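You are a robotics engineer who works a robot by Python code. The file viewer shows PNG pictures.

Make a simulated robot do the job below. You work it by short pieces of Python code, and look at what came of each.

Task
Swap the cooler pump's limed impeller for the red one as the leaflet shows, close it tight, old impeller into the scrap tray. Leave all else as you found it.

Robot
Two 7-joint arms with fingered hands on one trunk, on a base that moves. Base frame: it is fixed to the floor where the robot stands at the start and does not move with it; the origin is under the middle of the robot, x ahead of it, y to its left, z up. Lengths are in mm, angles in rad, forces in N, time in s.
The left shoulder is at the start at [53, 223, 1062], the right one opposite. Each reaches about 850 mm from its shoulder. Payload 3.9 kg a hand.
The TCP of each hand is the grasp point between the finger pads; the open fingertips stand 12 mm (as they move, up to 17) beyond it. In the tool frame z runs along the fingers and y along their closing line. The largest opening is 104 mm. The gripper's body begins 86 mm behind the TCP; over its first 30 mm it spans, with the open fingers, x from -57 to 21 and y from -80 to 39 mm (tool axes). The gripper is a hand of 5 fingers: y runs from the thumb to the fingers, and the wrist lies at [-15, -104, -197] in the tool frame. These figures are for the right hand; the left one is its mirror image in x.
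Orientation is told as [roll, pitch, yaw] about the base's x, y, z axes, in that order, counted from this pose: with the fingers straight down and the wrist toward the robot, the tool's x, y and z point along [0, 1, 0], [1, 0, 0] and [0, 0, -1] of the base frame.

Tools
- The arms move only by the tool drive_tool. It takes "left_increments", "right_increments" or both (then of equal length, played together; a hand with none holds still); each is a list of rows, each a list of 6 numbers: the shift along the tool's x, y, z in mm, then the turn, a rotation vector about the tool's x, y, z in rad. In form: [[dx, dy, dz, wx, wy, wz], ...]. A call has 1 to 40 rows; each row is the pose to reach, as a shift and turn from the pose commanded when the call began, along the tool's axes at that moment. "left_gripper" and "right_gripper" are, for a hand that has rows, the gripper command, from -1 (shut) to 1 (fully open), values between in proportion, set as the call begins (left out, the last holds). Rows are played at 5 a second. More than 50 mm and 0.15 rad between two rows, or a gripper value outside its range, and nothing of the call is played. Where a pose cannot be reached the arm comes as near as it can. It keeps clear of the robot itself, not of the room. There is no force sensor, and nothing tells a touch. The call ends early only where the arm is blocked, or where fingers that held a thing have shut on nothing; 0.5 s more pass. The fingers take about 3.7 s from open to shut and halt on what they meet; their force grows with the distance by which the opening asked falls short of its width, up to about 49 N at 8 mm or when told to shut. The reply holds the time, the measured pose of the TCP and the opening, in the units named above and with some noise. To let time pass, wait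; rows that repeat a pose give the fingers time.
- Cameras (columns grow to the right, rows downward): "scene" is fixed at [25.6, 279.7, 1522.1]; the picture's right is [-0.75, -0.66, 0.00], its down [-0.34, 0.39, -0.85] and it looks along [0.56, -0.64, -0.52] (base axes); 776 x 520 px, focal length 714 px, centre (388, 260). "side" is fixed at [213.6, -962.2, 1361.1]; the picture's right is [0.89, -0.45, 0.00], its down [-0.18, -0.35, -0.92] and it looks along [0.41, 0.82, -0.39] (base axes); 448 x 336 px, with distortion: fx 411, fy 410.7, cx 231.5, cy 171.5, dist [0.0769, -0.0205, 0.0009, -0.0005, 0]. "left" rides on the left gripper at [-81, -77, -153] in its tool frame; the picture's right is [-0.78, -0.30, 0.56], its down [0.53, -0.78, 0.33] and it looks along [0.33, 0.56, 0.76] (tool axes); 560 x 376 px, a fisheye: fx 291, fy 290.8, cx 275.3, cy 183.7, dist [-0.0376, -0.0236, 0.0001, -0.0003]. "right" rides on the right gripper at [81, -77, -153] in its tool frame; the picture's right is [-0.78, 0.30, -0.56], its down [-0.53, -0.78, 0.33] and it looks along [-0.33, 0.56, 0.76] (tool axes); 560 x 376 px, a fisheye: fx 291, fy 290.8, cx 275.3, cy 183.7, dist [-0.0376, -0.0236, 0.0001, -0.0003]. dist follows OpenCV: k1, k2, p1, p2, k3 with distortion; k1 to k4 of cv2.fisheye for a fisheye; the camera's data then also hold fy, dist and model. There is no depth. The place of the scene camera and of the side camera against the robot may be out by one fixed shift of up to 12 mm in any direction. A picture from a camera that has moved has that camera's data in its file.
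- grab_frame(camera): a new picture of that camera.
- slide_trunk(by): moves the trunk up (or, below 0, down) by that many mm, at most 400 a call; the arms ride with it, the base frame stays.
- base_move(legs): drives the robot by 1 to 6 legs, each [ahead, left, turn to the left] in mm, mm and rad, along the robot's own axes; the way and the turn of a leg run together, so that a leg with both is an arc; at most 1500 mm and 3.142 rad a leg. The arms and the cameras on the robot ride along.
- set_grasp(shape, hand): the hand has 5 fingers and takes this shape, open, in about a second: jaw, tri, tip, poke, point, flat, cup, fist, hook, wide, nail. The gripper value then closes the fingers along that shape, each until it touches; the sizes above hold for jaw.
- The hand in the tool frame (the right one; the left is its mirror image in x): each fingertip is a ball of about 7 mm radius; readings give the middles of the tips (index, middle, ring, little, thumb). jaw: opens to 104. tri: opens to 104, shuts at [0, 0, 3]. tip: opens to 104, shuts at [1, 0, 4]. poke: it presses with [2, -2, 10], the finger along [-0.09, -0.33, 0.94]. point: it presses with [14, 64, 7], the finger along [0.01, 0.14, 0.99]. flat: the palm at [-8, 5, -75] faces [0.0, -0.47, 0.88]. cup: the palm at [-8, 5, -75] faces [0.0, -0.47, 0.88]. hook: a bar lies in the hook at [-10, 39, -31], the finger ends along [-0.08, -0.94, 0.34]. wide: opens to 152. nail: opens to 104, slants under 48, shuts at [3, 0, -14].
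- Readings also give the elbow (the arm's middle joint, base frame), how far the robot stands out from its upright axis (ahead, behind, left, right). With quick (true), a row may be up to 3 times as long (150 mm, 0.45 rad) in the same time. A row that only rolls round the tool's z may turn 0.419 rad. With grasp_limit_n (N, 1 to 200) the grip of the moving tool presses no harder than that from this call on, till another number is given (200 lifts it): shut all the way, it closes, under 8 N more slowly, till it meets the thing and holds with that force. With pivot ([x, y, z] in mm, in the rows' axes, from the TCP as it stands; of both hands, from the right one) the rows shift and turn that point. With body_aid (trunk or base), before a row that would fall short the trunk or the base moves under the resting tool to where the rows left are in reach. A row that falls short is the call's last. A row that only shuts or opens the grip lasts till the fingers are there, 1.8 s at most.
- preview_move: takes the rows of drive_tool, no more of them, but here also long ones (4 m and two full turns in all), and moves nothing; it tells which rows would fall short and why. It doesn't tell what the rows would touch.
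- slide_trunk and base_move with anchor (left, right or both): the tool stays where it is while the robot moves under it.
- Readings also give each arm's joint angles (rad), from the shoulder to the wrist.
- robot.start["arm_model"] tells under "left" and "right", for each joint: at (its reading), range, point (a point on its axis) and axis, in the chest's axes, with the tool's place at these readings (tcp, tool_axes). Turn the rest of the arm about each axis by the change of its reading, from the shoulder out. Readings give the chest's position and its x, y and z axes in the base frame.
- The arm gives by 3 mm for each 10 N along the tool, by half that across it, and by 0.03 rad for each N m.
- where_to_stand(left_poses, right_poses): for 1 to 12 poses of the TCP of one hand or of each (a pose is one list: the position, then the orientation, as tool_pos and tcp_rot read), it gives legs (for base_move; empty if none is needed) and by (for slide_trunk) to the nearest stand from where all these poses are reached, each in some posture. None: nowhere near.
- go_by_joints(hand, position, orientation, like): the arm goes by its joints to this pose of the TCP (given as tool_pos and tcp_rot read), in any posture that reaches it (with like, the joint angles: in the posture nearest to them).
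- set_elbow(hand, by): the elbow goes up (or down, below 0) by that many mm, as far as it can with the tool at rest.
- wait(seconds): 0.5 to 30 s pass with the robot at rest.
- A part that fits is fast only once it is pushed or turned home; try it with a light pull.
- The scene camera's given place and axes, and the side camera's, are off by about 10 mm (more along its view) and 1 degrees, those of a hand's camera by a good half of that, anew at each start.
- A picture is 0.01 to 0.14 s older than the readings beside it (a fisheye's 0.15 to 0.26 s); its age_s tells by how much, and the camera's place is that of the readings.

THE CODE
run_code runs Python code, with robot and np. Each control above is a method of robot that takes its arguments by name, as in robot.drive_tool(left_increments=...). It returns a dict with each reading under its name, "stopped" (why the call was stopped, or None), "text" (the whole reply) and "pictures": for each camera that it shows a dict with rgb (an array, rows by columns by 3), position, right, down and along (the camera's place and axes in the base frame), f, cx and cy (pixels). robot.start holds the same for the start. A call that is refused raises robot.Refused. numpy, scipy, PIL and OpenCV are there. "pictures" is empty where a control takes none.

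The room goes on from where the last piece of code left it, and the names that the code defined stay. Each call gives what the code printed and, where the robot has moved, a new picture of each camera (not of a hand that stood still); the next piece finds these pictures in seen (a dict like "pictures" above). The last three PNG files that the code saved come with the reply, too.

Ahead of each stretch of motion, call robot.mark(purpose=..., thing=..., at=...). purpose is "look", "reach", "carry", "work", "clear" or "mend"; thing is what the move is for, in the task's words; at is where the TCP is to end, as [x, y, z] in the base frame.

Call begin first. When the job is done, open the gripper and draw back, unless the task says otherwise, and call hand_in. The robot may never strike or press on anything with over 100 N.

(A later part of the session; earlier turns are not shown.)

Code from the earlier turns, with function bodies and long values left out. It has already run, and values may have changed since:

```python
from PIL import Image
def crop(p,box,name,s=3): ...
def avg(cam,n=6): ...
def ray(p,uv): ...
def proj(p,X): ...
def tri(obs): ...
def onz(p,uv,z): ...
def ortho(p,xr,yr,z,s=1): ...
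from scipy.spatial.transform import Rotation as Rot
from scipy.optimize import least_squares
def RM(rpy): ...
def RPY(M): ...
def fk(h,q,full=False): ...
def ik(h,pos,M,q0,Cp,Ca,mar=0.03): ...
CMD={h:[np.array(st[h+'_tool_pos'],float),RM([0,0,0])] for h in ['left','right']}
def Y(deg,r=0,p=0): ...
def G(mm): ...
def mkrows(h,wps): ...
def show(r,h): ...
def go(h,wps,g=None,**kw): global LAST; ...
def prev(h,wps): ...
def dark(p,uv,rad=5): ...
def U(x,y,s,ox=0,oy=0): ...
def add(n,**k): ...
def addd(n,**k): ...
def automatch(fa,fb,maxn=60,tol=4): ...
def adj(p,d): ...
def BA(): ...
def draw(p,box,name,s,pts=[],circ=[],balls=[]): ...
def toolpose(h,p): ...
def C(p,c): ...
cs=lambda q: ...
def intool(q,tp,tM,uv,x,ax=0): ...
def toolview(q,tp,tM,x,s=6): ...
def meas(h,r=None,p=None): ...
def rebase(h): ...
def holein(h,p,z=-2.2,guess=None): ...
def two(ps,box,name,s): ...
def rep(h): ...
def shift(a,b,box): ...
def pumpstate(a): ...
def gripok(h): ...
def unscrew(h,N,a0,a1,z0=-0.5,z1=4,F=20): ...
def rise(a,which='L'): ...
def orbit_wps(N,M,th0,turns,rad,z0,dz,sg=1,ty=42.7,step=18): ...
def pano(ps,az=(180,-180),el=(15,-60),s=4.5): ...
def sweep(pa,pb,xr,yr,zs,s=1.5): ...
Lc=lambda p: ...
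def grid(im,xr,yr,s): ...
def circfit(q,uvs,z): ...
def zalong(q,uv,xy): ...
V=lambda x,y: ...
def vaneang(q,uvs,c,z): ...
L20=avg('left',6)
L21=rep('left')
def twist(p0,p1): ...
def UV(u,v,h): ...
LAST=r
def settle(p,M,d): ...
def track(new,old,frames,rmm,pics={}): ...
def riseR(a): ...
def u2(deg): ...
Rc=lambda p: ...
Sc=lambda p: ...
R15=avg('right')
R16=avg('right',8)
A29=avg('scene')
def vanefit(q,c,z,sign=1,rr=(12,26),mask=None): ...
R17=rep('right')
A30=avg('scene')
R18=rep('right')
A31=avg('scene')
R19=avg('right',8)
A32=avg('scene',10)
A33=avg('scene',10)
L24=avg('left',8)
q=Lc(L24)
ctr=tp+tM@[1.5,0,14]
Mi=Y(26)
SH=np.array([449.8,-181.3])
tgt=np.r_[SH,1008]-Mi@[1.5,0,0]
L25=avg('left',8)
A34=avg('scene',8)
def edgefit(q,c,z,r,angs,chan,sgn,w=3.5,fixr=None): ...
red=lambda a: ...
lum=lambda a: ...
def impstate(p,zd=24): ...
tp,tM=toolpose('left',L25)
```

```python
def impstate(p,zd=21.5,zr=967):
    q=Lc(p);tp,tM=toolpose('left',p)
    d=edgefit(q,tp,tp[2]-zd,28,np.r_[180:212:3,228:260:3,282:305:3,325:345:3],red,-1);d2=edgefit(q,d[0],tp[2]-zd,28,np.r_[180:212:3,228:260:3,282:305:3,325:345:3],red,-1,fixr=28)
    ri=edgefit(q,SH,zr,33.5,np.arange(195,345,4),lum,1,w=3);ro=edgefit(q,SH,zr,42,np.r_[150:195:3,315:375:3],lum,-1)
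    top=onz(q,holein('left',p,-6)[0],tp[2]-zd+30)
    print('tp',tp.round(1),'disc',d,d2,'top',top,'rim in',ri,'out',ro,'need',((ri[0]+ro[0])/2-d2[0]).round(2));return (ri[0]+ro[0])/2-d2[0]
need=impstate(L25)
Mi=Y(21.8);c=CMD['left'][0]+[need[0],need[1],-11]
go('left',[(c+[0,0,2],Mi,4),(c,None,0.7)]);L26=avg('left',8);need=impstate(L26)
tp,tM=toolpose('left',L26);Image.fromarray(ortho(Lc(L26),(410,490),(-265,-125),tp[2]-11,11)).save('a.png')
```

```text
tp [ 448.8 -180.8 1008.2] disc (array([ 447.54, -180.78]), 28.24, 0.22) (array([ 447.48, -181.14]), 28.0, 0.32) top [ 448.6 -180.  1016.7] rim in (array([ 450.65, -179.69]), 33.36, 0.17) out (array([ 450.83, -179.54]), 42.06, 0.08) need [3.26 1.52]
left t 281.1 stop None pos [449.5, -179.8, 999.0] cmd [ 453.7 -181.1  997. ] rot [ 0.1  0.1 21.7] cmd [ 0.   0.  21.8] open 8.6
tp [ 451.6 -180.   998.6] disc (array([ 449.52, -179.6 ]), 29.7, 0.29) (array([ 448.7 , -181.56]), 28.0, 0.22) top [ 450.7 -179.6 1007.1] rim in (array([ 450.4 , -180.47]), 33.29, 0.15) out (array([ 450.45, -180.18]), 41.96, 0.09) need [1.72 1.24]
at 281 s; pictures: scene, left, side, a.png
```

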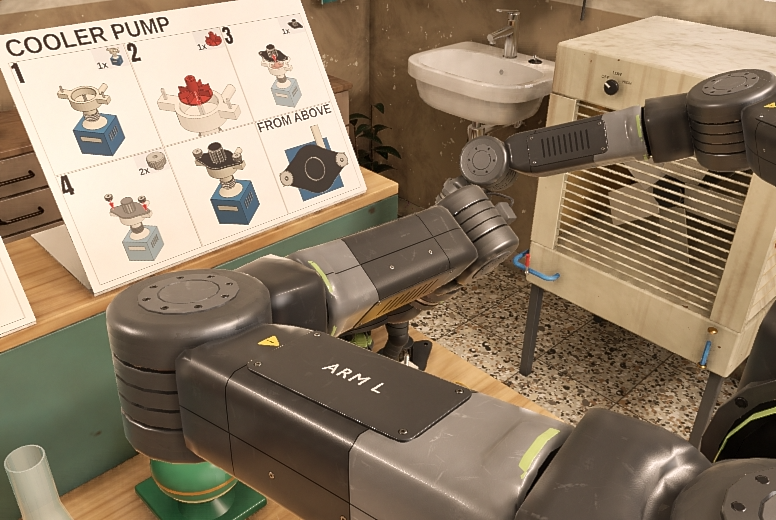

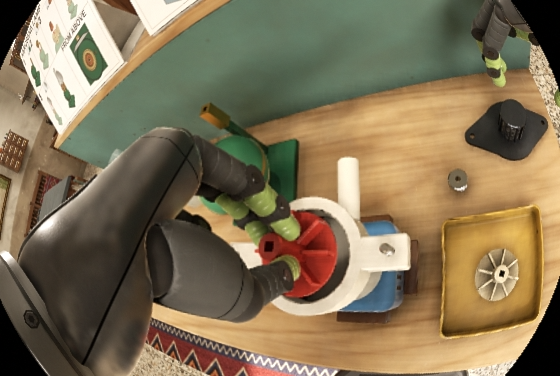

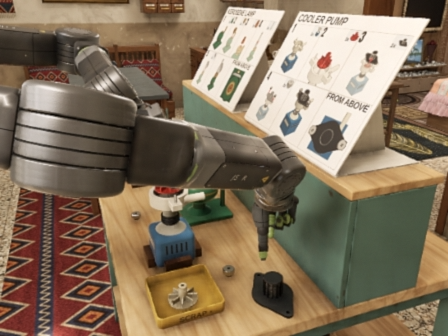

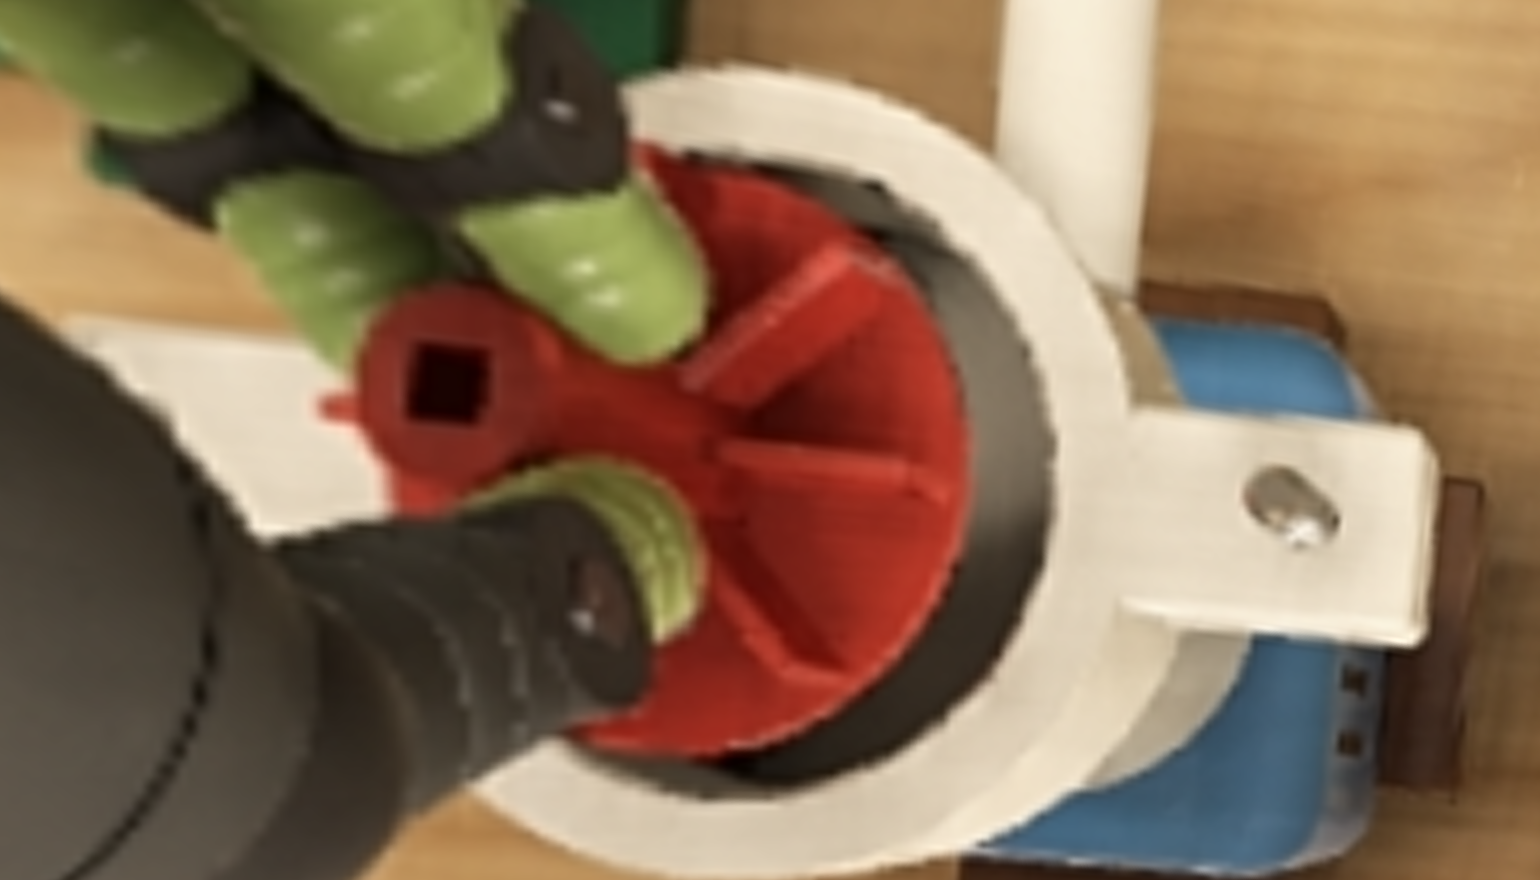

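```python
red=lambda a:(a[...,0]-a[...,1])
impstate(L25);need=impstate(L26)
tp,tM=toolpose('left',L21);an=np.r_[180:212:3,228:260:3,282:305:3,325:345:3]-166
d=edgefit(Lc(L21),tp,tp[2]-21.5,28,an,lambda a:a[...,1],1);print(d,tM.T@(np.r_[d[0],tp[2]-21.5]-tp),tM.T@(onz(Lc(L21),holein('left',L21,-6)[0],tp[2]+8.5)-tp))
tp,tM=toolpose('left',L24);an=np.r_[180:212:3,228:260:3,282:305:3,325:345:3]-67
d=edgefit(Lc(L24),tp,tp[2]-21.5,28,an,lambda a:a[...,1],1);print(d,tM.T@(np.r_[d[0],tp[2]-21.5]-tp),tM.T@(onz(Lc(L24),holein('left',L24,-6)[0],tp[2]+8.5)-tp))
DISC_T=tM.T@(np.r_[d[0],tp[2]-21.5]-tp)
tp,tM=toolpose('left',L26);print(tp+tM@DISC_T,holein('left',L24,-8.5),holein('left',L26,-8.5))
```

```text
tp [ 448.8 -180.8 1008.2] disc (array([ 447.09, -180.89]), 28.34, 0.1) (array([ 446.92, -181.27]), 28.0, 0.07) top [ 448.6 -180.  1016.7] rim in (array([ 450.65, -179.69]), 33.36, 0.17) out (array([ 450.83, -179.54]), 42.06, 0.08) need [3.82 1.66]
tp [ 451.6 -180.   998.6] disc (array([ 449.92, -180.29]), 28.67, 0.12) (array([ 449.61, -181.07]), 28.0, 0.11) top [ 450.7 -179.6 1007.1] rim in (array([ 450.4 , -180.47]), 33.29, 0.15) out (array([ 450.45, -180.18]), 41.96, 0.09) need [0.81 0.75]
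(array([1029.47,  392.91]), 28.25, 0.15) [-0.61252607 -1.46542924 21.4973886 ] [ 0.14959927 -1.17666116 -8.47669603]
(array([380.71, 153.72]), 28.25, 0.1) [ 1.10091836 -1.64423488 21.51790502] [ 0.60103827 -0.85346322 -8.44145417]
[ 449.60881789 -179.66717462  977.12347665] (array([268.7, 246.1]), array([ 0.6, -0.8, -8.5])) (array([268.5, 246. ]), array([ 0.7, -0.7, -8.5]))
at 281 s; pictures: none, as the robot has not moved
```

```python
robot.mark(purpose='work',thing='red impeller: press onto the shaft',at=[451,-180,972])
c=CMD['left'][0]+[0.8,0,-9.5]
go('left',[(c+[0,0,1],None,2.2),(c,None,0.5)]);L27=avg('left',6);need=impstate(L27);print(holein('left',L27,-8.5),meas('left')[0],LAST['left_fingertips'][4])
two([L26,L27],(220,160,380,330),'a.png',5)
```

```text
left t 282.4 stop None pos [450.8, -180.6, 990.4] cmd [ 454.5 -181.1  987.5] rot [-0.1  0.1 21.7] cmd [ 0.   0.  21.8] open 9.0
tp [ 453.4 -180.1  989.9] disc (array([ 451.54, -180.54]), 28.55, 0.05) (array([ 451.35, -181.21]), 28.0, 0.1) top [ 452.4 -179.8  998.4] rim in (array([ 450.5 , -181.14]), 32.67, 0.19) out (array([ 450.79, -180.48]), 41.73, 0.12) need [-0.71  0.4 ]
(array([268.7, 246. ]), array([ 0.6, -0.8, -8.5])) [ 452.08135641 -180.34838859  990.17389517] [0.0, -14.5, 2.4]
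at 282 s; pictures: scene, left, side, a.png
```

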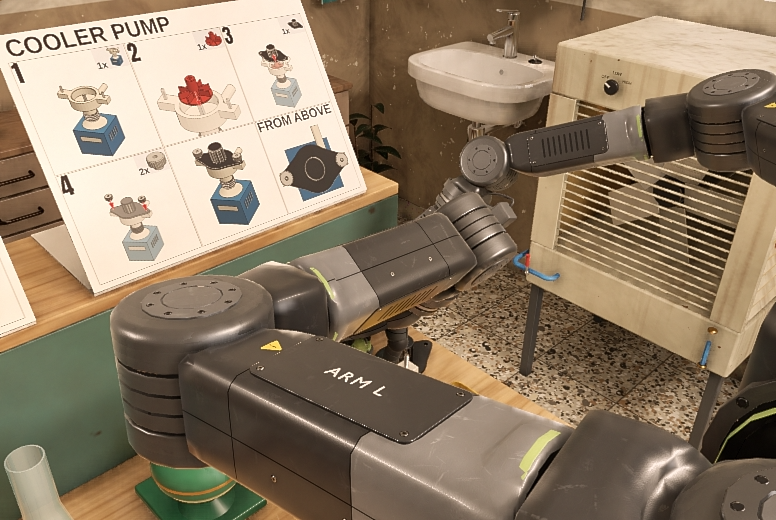

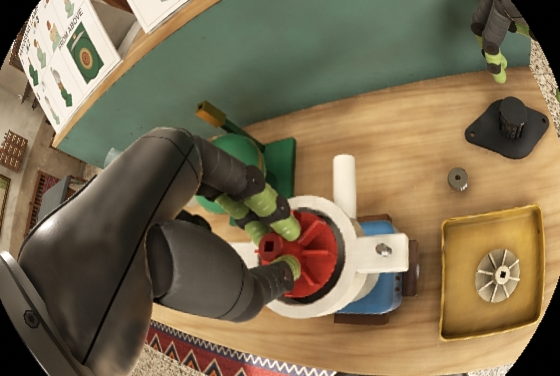

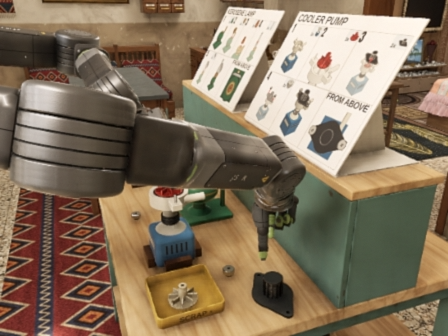

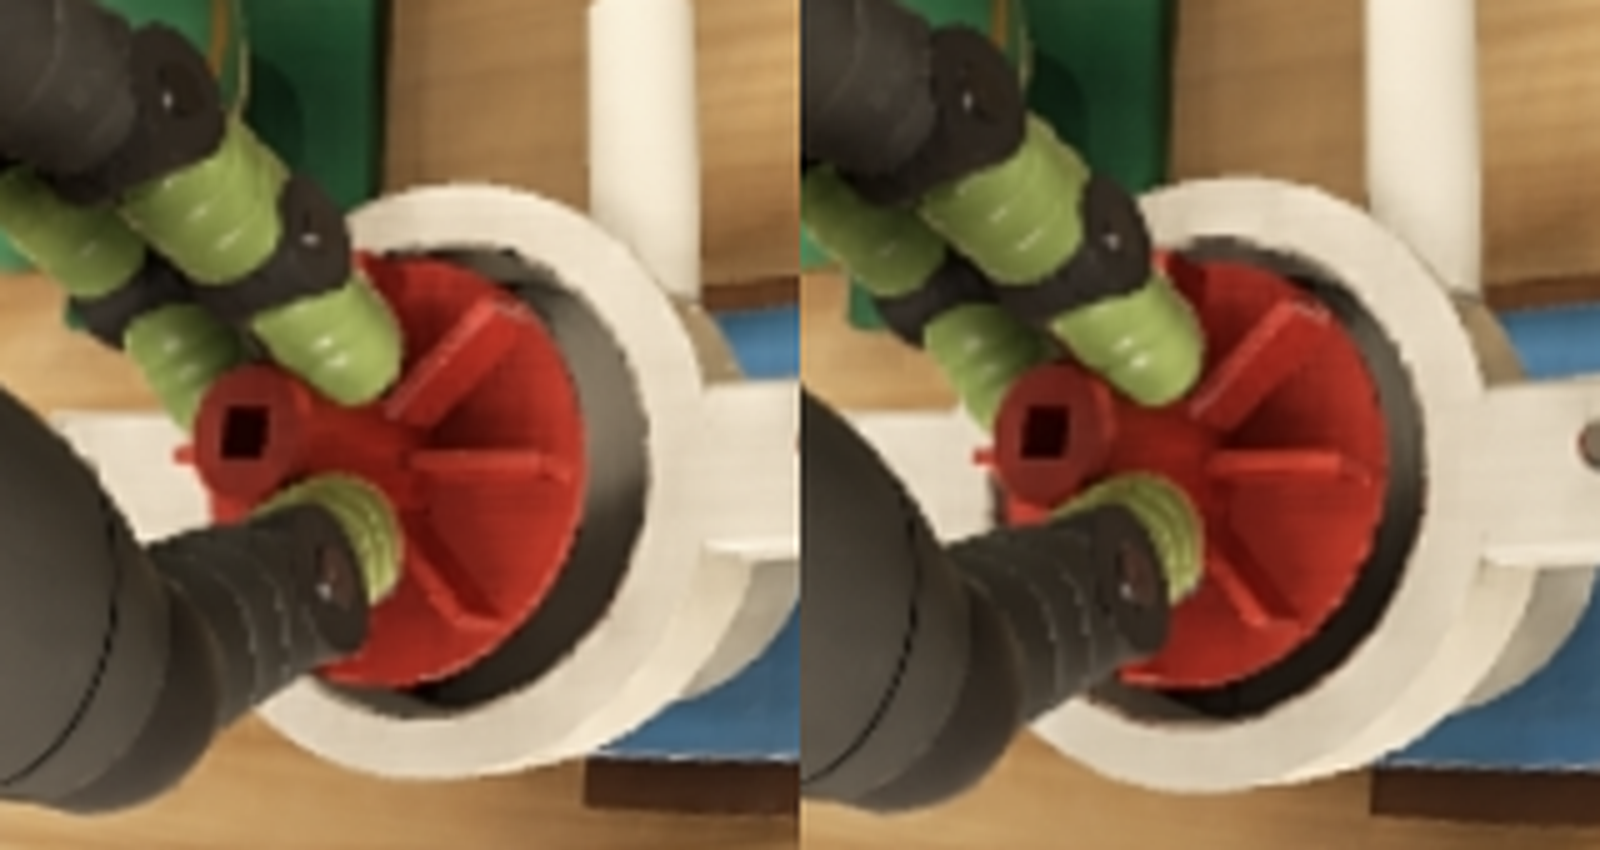

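```python
import inspect
print(CMD)
p=rep('left')
a=robot.grab_frame(camera='scene')['pictures']['scene']
from PIL import Image
Image.fromarray(p['rgb']).resize((1120,752)).save('l.png')
Image.fromarray(a['rgb']).save('s.png')
```

```text
{'left': [array([ 454.51755672, -181.12319107,  987.5       ]), array([[-0.37136784,  0.92848583,  0.        ],
       [ 0.92848583,  0.37136784,  0.        ],
       [ 0.        ,  0.        , -1.        ]])], 'right': [array([ 560., -400.,  930.]), array([[-0.81915204,  0.57357644,  0.        ],
       [ 0.57357644,  0.81915204,  0.        ],
       [ 0.        ,  0.        , -1.        ]])]}
   tips [[-10.0, 7.5, 4.1], [9.8, 11.7, 4.2], [0.0, -14.5, 2.4]] [ 452.1 -180.3  990.2] (array([268.8, 246. ]), array([ 4.2,  2.2, -2.2]))
at 282 s; pictures: l.png, s.png
```

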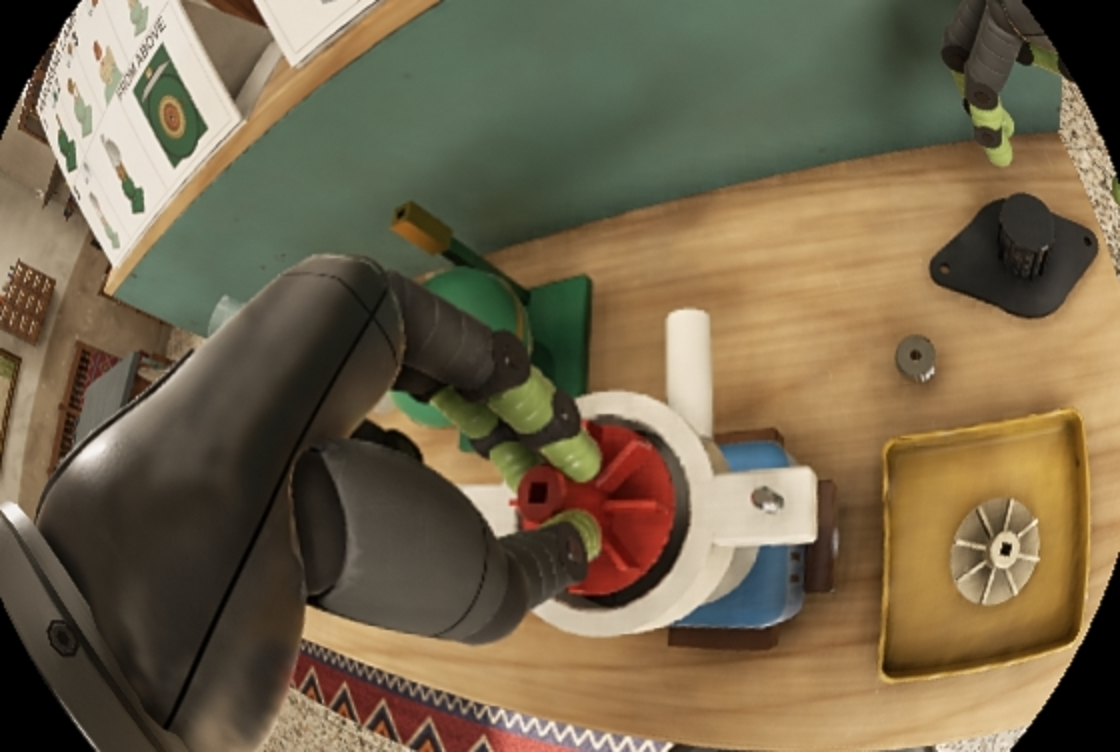

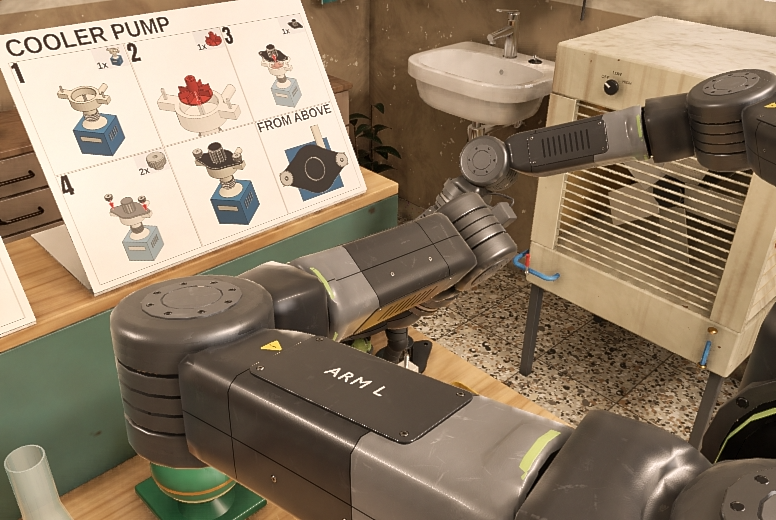

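```python
impstate(p)
robot.mark(purpose='work',thing='red impeller: press onto the shaft',at=[451.5,-180,972])
c,M=CMD['left']
go('left',[(c+[-0.5,0.2,-1.0],M),(c+[-0.6,0.3,-3.0],M),(c+[-0.6,0.3,-3.5],M)])
p=rep('left');impstate(p)
crop(p,(200,170,420,340),'l.png',4)
sd=avg('side',3);crop(sd,(0,0,448,336),'sd.png',2)
```

```text
tp [ 453.4 -180.1  989.9] disc (array([ 451.54, -180.61]), 28.52, 0.09) (array([ 451.36, -181.22]), 28.0, 0.11) top [ 452.4 -179.9  998.4] rim in (array([ 450.51, -181.15]), 32.67, 0.11) out (array([ 450.72, -180.65]), 41.69, 0.08) need [-0.75  0.32]
left t 283.3 stop None pos [452.0, -180.4, 989.1] cmd [ 453.9 -180.8  984. ] rot [-0.2  0.1 21.6] cmd [ 0.   0.  21.8] open 9.4
   tips [[-9.3, 8.1, 3.6], [9.9, 11.2, 4.2], [-1.5, -12.5, 1.7]] [ 452.7 -180.2  988.2] (array([266.7, 244.7]), array([ 5.3,  3.7, -2.2]))
tp [ 453.4 -179.9  987.2] disc (array([ 451.36, -180.13]), 28.74, 0.08) (array([ 451.27, -181.04]), 28.0, 0.2) top [ 453.4 -178.2  995.7] rim in (array([ 450.1 , -182.36]), 32.18, 0.12) out (array([ 450.43, -181.59]), 41.4, 0.11) need [-1.   -0.94]
at 283 s; pictures: scene, side, l.png, sd.png
```

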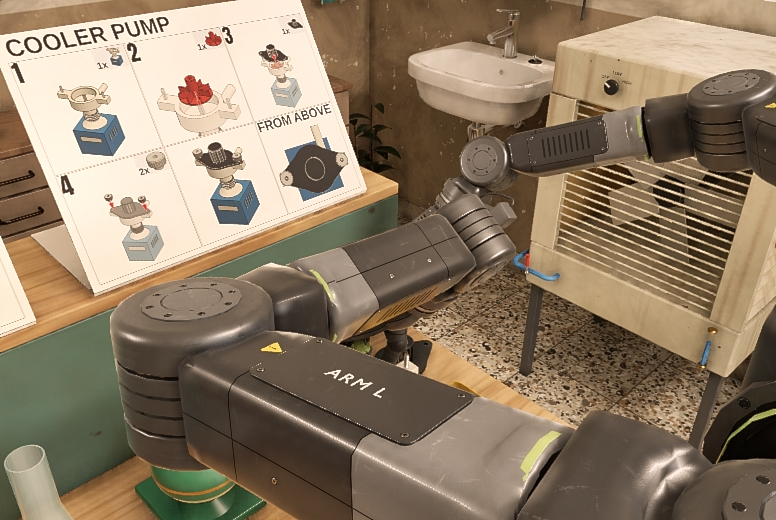

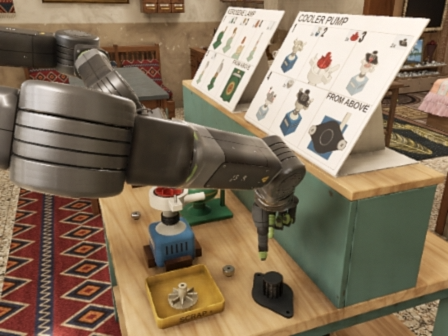

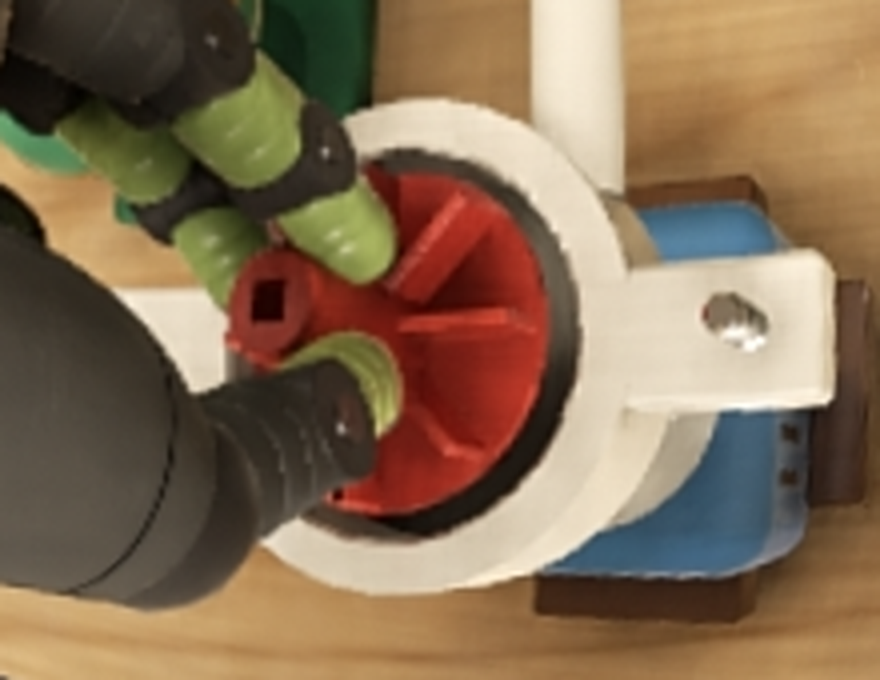

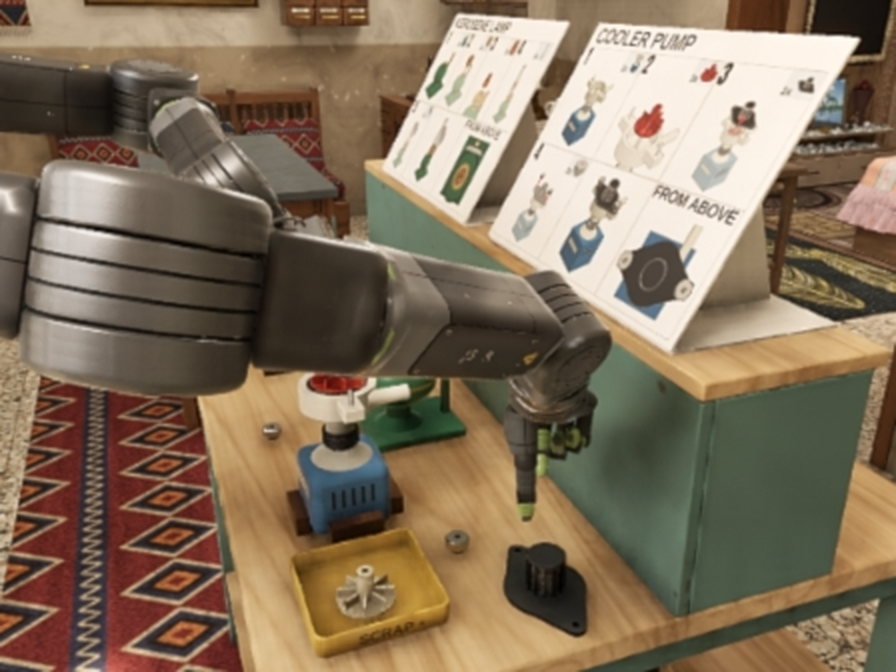

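```python
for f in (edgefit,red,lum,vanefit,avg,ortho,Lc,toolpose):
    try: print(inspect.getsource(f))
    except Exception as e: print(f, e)
P1=avg('left',12)
crop(P1,(245,195,365,325),'l.png',8)
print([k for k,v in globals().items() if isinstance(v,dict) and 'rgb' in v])
r=avg('right',4);crop(r,(0,0,560,376),'r.png',2)
```

```text
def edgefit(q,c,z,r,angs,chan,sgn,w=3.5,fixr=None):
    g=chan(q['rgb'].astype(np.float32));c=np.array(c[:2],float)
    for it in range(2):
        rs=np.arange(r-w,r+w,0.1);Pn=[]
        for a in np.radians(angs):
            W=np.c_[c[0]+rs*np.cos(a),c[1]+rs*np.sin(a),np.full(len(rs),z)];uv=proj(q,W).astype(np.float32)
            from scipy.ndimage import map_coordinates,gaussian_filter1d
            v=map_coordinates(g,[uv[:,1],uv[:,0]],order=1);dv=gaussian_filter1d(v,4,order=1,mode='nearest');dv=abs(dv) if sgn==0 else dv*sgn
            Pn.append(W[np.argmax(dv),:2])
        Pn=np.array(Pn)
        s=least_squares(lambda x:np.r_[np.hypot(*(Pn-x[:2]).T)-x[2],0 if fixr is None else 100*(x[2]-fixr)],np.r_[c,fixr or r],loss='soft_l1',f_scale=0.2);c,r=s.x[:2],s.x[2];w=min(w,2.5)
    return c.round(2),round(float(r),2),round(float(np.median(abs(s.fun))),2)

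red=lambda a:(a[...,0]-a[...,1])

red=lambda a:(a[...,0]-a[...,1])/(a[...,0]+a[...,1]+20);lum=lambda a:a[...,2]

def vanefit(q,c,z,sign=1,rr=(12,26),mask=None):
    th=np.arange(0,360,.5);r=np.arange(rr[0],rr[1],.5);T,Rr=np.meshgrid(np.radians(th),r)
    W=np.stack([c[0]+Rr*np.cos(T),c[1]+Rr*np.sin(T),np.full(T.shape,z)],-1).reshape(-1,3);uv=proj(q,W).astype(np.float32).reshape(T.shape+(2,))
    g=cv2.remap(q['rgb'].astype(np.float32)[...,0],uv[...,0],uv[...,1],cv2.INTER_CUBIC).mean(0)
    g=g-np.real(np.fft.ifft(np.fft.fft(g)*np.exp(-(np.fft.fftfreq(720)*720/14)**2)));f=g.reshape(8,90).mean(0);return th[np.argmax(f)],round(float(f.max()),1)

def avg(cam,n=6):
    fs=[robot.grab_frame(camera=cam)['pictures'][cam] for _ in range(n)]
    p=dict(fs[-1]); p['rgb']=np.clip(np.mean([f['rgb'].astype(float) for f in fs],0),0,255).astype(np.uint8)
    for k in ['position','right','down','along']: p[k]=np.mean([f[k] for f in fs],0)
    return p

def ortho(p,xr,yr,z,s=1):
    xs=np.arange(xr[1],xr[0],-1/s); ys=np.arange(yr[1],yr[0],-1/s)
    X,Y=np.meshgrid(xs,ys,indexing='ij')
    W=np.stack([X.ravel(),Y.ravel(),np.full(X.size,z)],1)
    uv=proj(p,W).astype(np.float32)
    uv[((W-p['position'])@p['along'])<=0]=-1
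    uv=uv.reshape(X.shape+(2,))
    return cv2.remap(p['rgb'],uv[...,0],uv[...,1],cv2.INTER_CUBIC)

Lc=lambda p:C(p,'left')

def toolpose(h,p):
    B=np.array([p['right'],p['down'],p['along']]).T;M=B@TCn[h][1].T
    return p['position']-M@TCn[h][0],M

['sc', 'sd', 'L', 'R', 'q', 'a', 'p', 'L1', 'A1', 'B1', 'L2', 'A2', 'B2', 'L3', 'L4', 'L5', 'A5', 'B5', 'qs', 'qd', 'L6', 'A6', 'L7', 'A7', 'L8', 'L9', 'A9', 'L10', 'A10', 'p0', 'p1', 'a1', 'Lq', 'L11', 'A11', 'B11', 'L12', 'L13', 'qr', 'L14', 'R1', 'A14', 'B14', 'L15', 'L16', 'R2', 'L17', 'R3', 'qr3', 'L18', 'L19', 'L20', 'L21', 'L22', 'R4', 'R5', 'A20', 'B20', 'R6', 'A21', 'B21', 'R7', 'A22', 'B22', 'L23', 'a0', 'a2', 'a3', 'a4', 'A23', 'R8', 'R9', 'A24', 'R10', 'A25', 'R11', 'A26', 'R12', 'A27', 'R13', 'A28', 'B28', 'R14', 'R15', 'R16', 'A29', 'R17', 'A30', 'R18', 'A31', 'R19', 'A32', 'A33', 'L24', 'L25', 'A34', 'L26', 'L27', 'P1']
at 283 s; pictures: l.png, r.png
```

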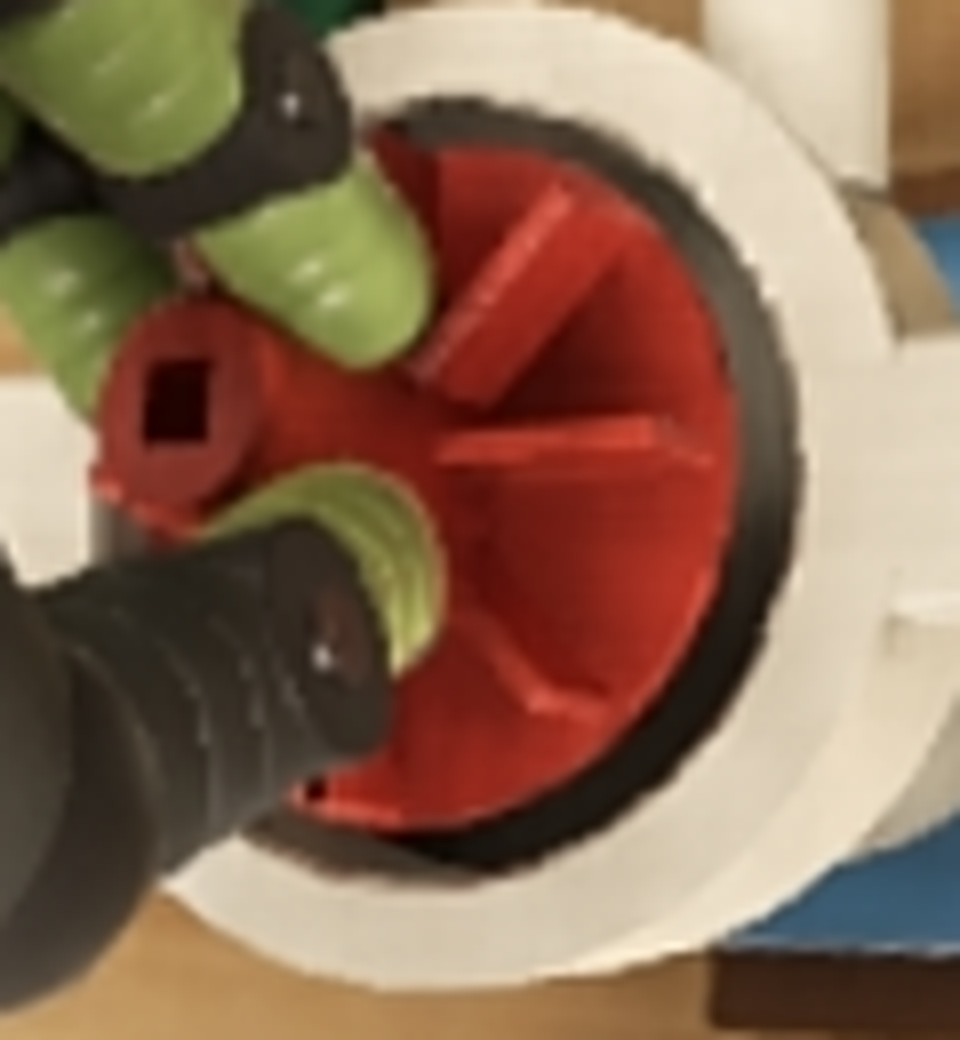

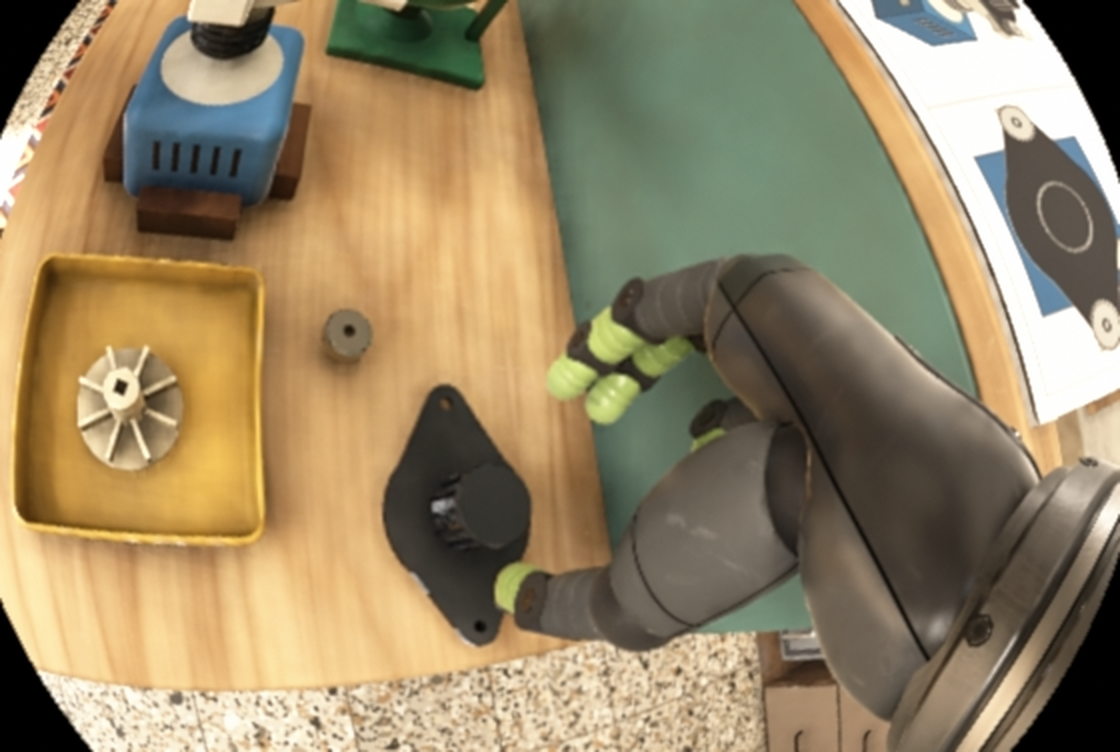

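```python
for n in ['R14','R15','R16','R17','R18','R19']:
    print(n,toolpose('right',globals()[n])[0].round(1))
for n in ['L24','L25','L26','L27']:
    print(n,toolpose('left',globals()[n])[0].round(1))
Image.fromarray(np.vstack([np.hstack([R15['rgb'],R16['rgb']]),np.hstack([R17['rgb'],R18['rgb']])])).resize((1680,1128),Image.LANCZOS).save('a.png')
Image.fromarray(np.vstack([np.hstack([L24['rgb'],L25['rgb']]),np.hstack([L26['rgb'],L27['rgb']])])).resize((1680,1128),Image.LANCZOS).save('b.png')
two([A29,A30,A31,A32,A33],(320,350,430,450),'c.png',3.5)
```

```text
R14 [ 584.7 -398.4  833.6]
R15 [ 585.  -399.1  832.5]
R16 [ 448.2 -181.6 1011. ]
R17 [ 450.8 -180.5  974.3]
R18 [ 450.2 -179.7  981.1]
R19 [ 424.3 -298.9 1024.1]
L24 [ 381.1  151.6 1121.6]
L25 [ 448.8 -180.8 1008.2]
L26 [ 451.6 -180.   998.6]
L27 [ 453.4 -180.1  989.9]
at 283 s; pictures: a.png, b.png, c.png
```

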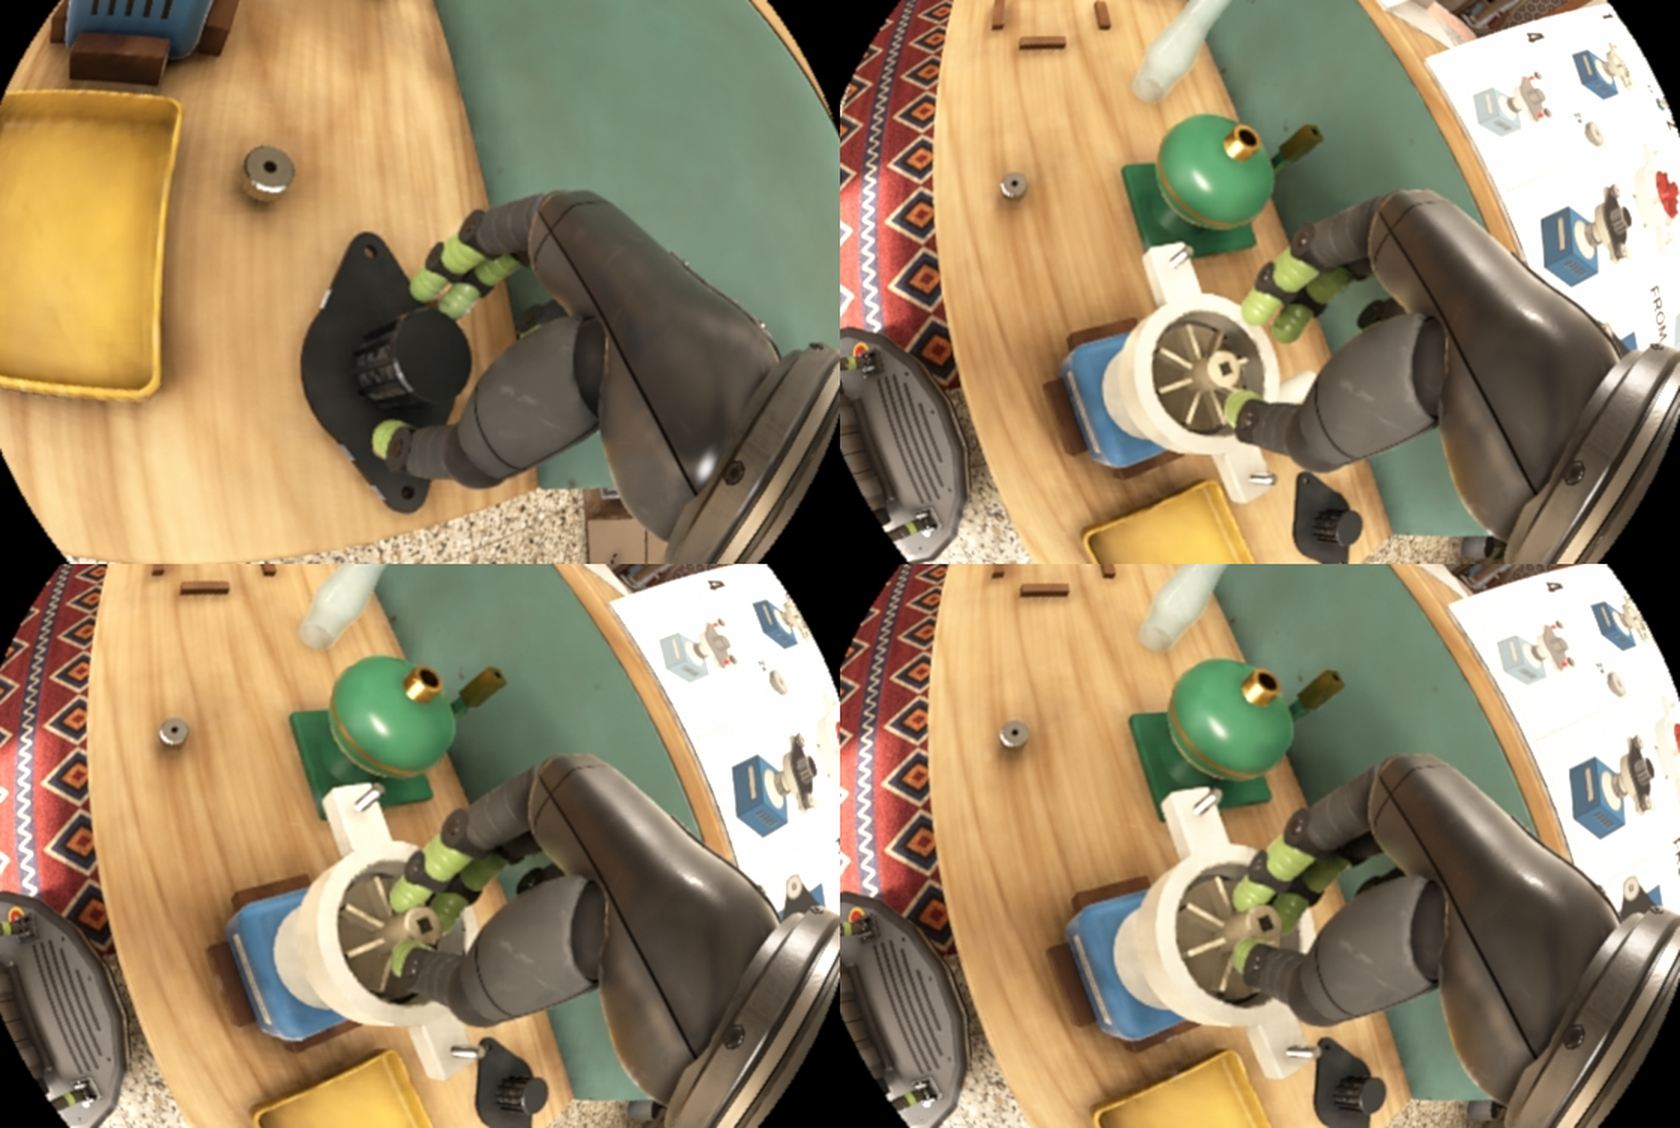

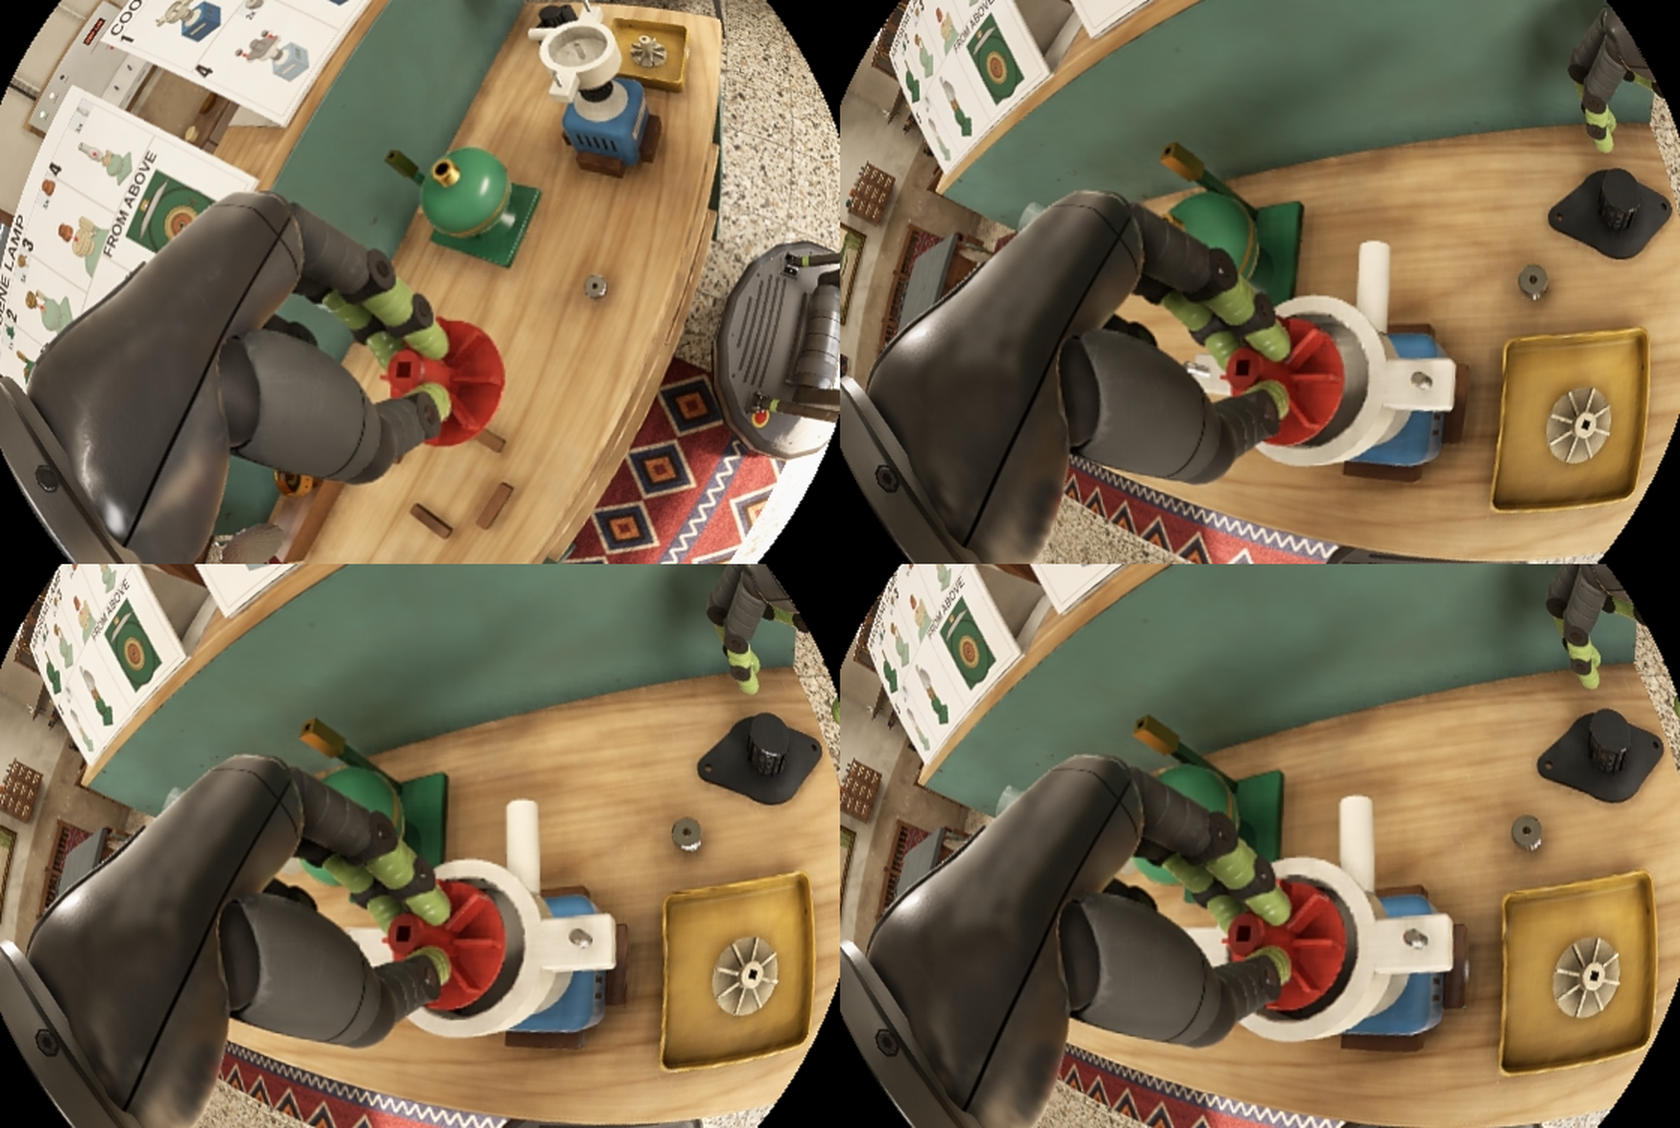

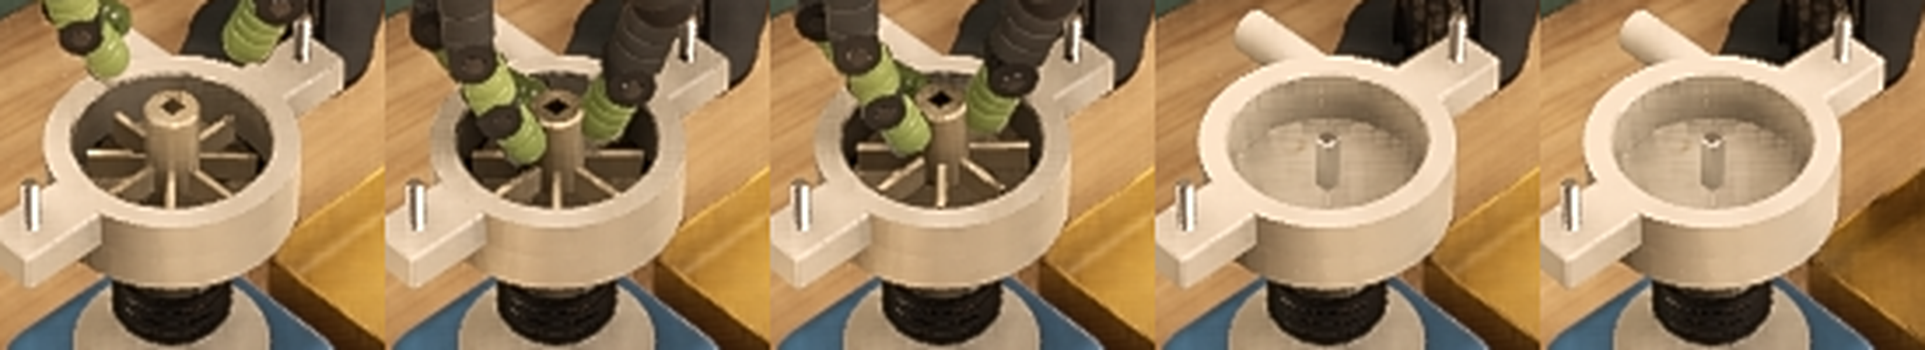

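```python
def fixpose(h,p,M):
    # same picture, tool orientation taken from the command (less noise)
    q=dict(C(p,h));return q
q=Lc(P1);tp,tM=toolpose('left',P1);print(tp,np.degrees(Rot.from_matrix(tM@Y(0).T).as_rotvec()))
for z in (961,963,965,967):
    print(z,edgefit(q,SH,z,33,np.arange(180,360,3),lum,1,w=3),edgefit(q,SH,z,42,np.r_[150:190:2,315:375:2],lum,-1))
q2=Rc(R16);print(q2['position'])
for z in (965,967,969):
    print(z,edgefit(q2,SH,z,33,np.r_[60:230:3,280:350:3],lum,1,w=3),edgefit(q2,SH,z,42,np.r_[35:65:2,103:115:2,280:305:2,335:360:2],lum,-1))
o=ortho(q,(400,500),(-260,-130),964,8);o2=ortho(q2,(400,500),(-260,-130),967,8)
Image.fromarray(o).save('a.png');Image.fromarray(o2).save('b.png')
o=ortho(q,(436,466),(-195,-165),997.5,20);o2=ortho(q2,(435,465),(-196,-166),980.6,20)
Image.fromarray(np.hstack([o,o2])).save('c.png')
```

```text
[ 453.36586776 -179.94807339  987.24661508] [-0.29862207  0.15780038 21.5589493 ]
961 (array([ 451.19, -178.43]), 33.82, 0.13) (array([ 451.55, -178.05]), 42.93, 0.08)
963 (array([ 450.84, -179.6 ]), 33.4, 0.2) (array([ 451.2 , -179.16]), 42.42, 0.1)
965 (array([ 450.48, -180.73]), 33.0, 0.18) (array([ 450.84, -180.33]), 41.91, 0.08)
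967 (array([ 450.15, -181.87]), 32.6, 0.18) (array([ 450.5 , -181.45]), 41.4, 0.09)
[ 338.38849918 -166.19990113 1159.79584584]
965 (array([ 449.5 , -180.71]), 33.08, 0.2) (array([ 450.85, -179.93]), 41.57, 0.33)
967 (array([ 448.36, -180.57]), 32.74, 0.19) (array([ 449.71, -179.83]), 41.14, 0.32)
969 (array([ 447.25, -180.47]), 32.44, 0.17) (array([ 448.05, -180.1 ]), 41.27, 0.24)
at 283 s; pictures: a.png, b.png, c.png
```

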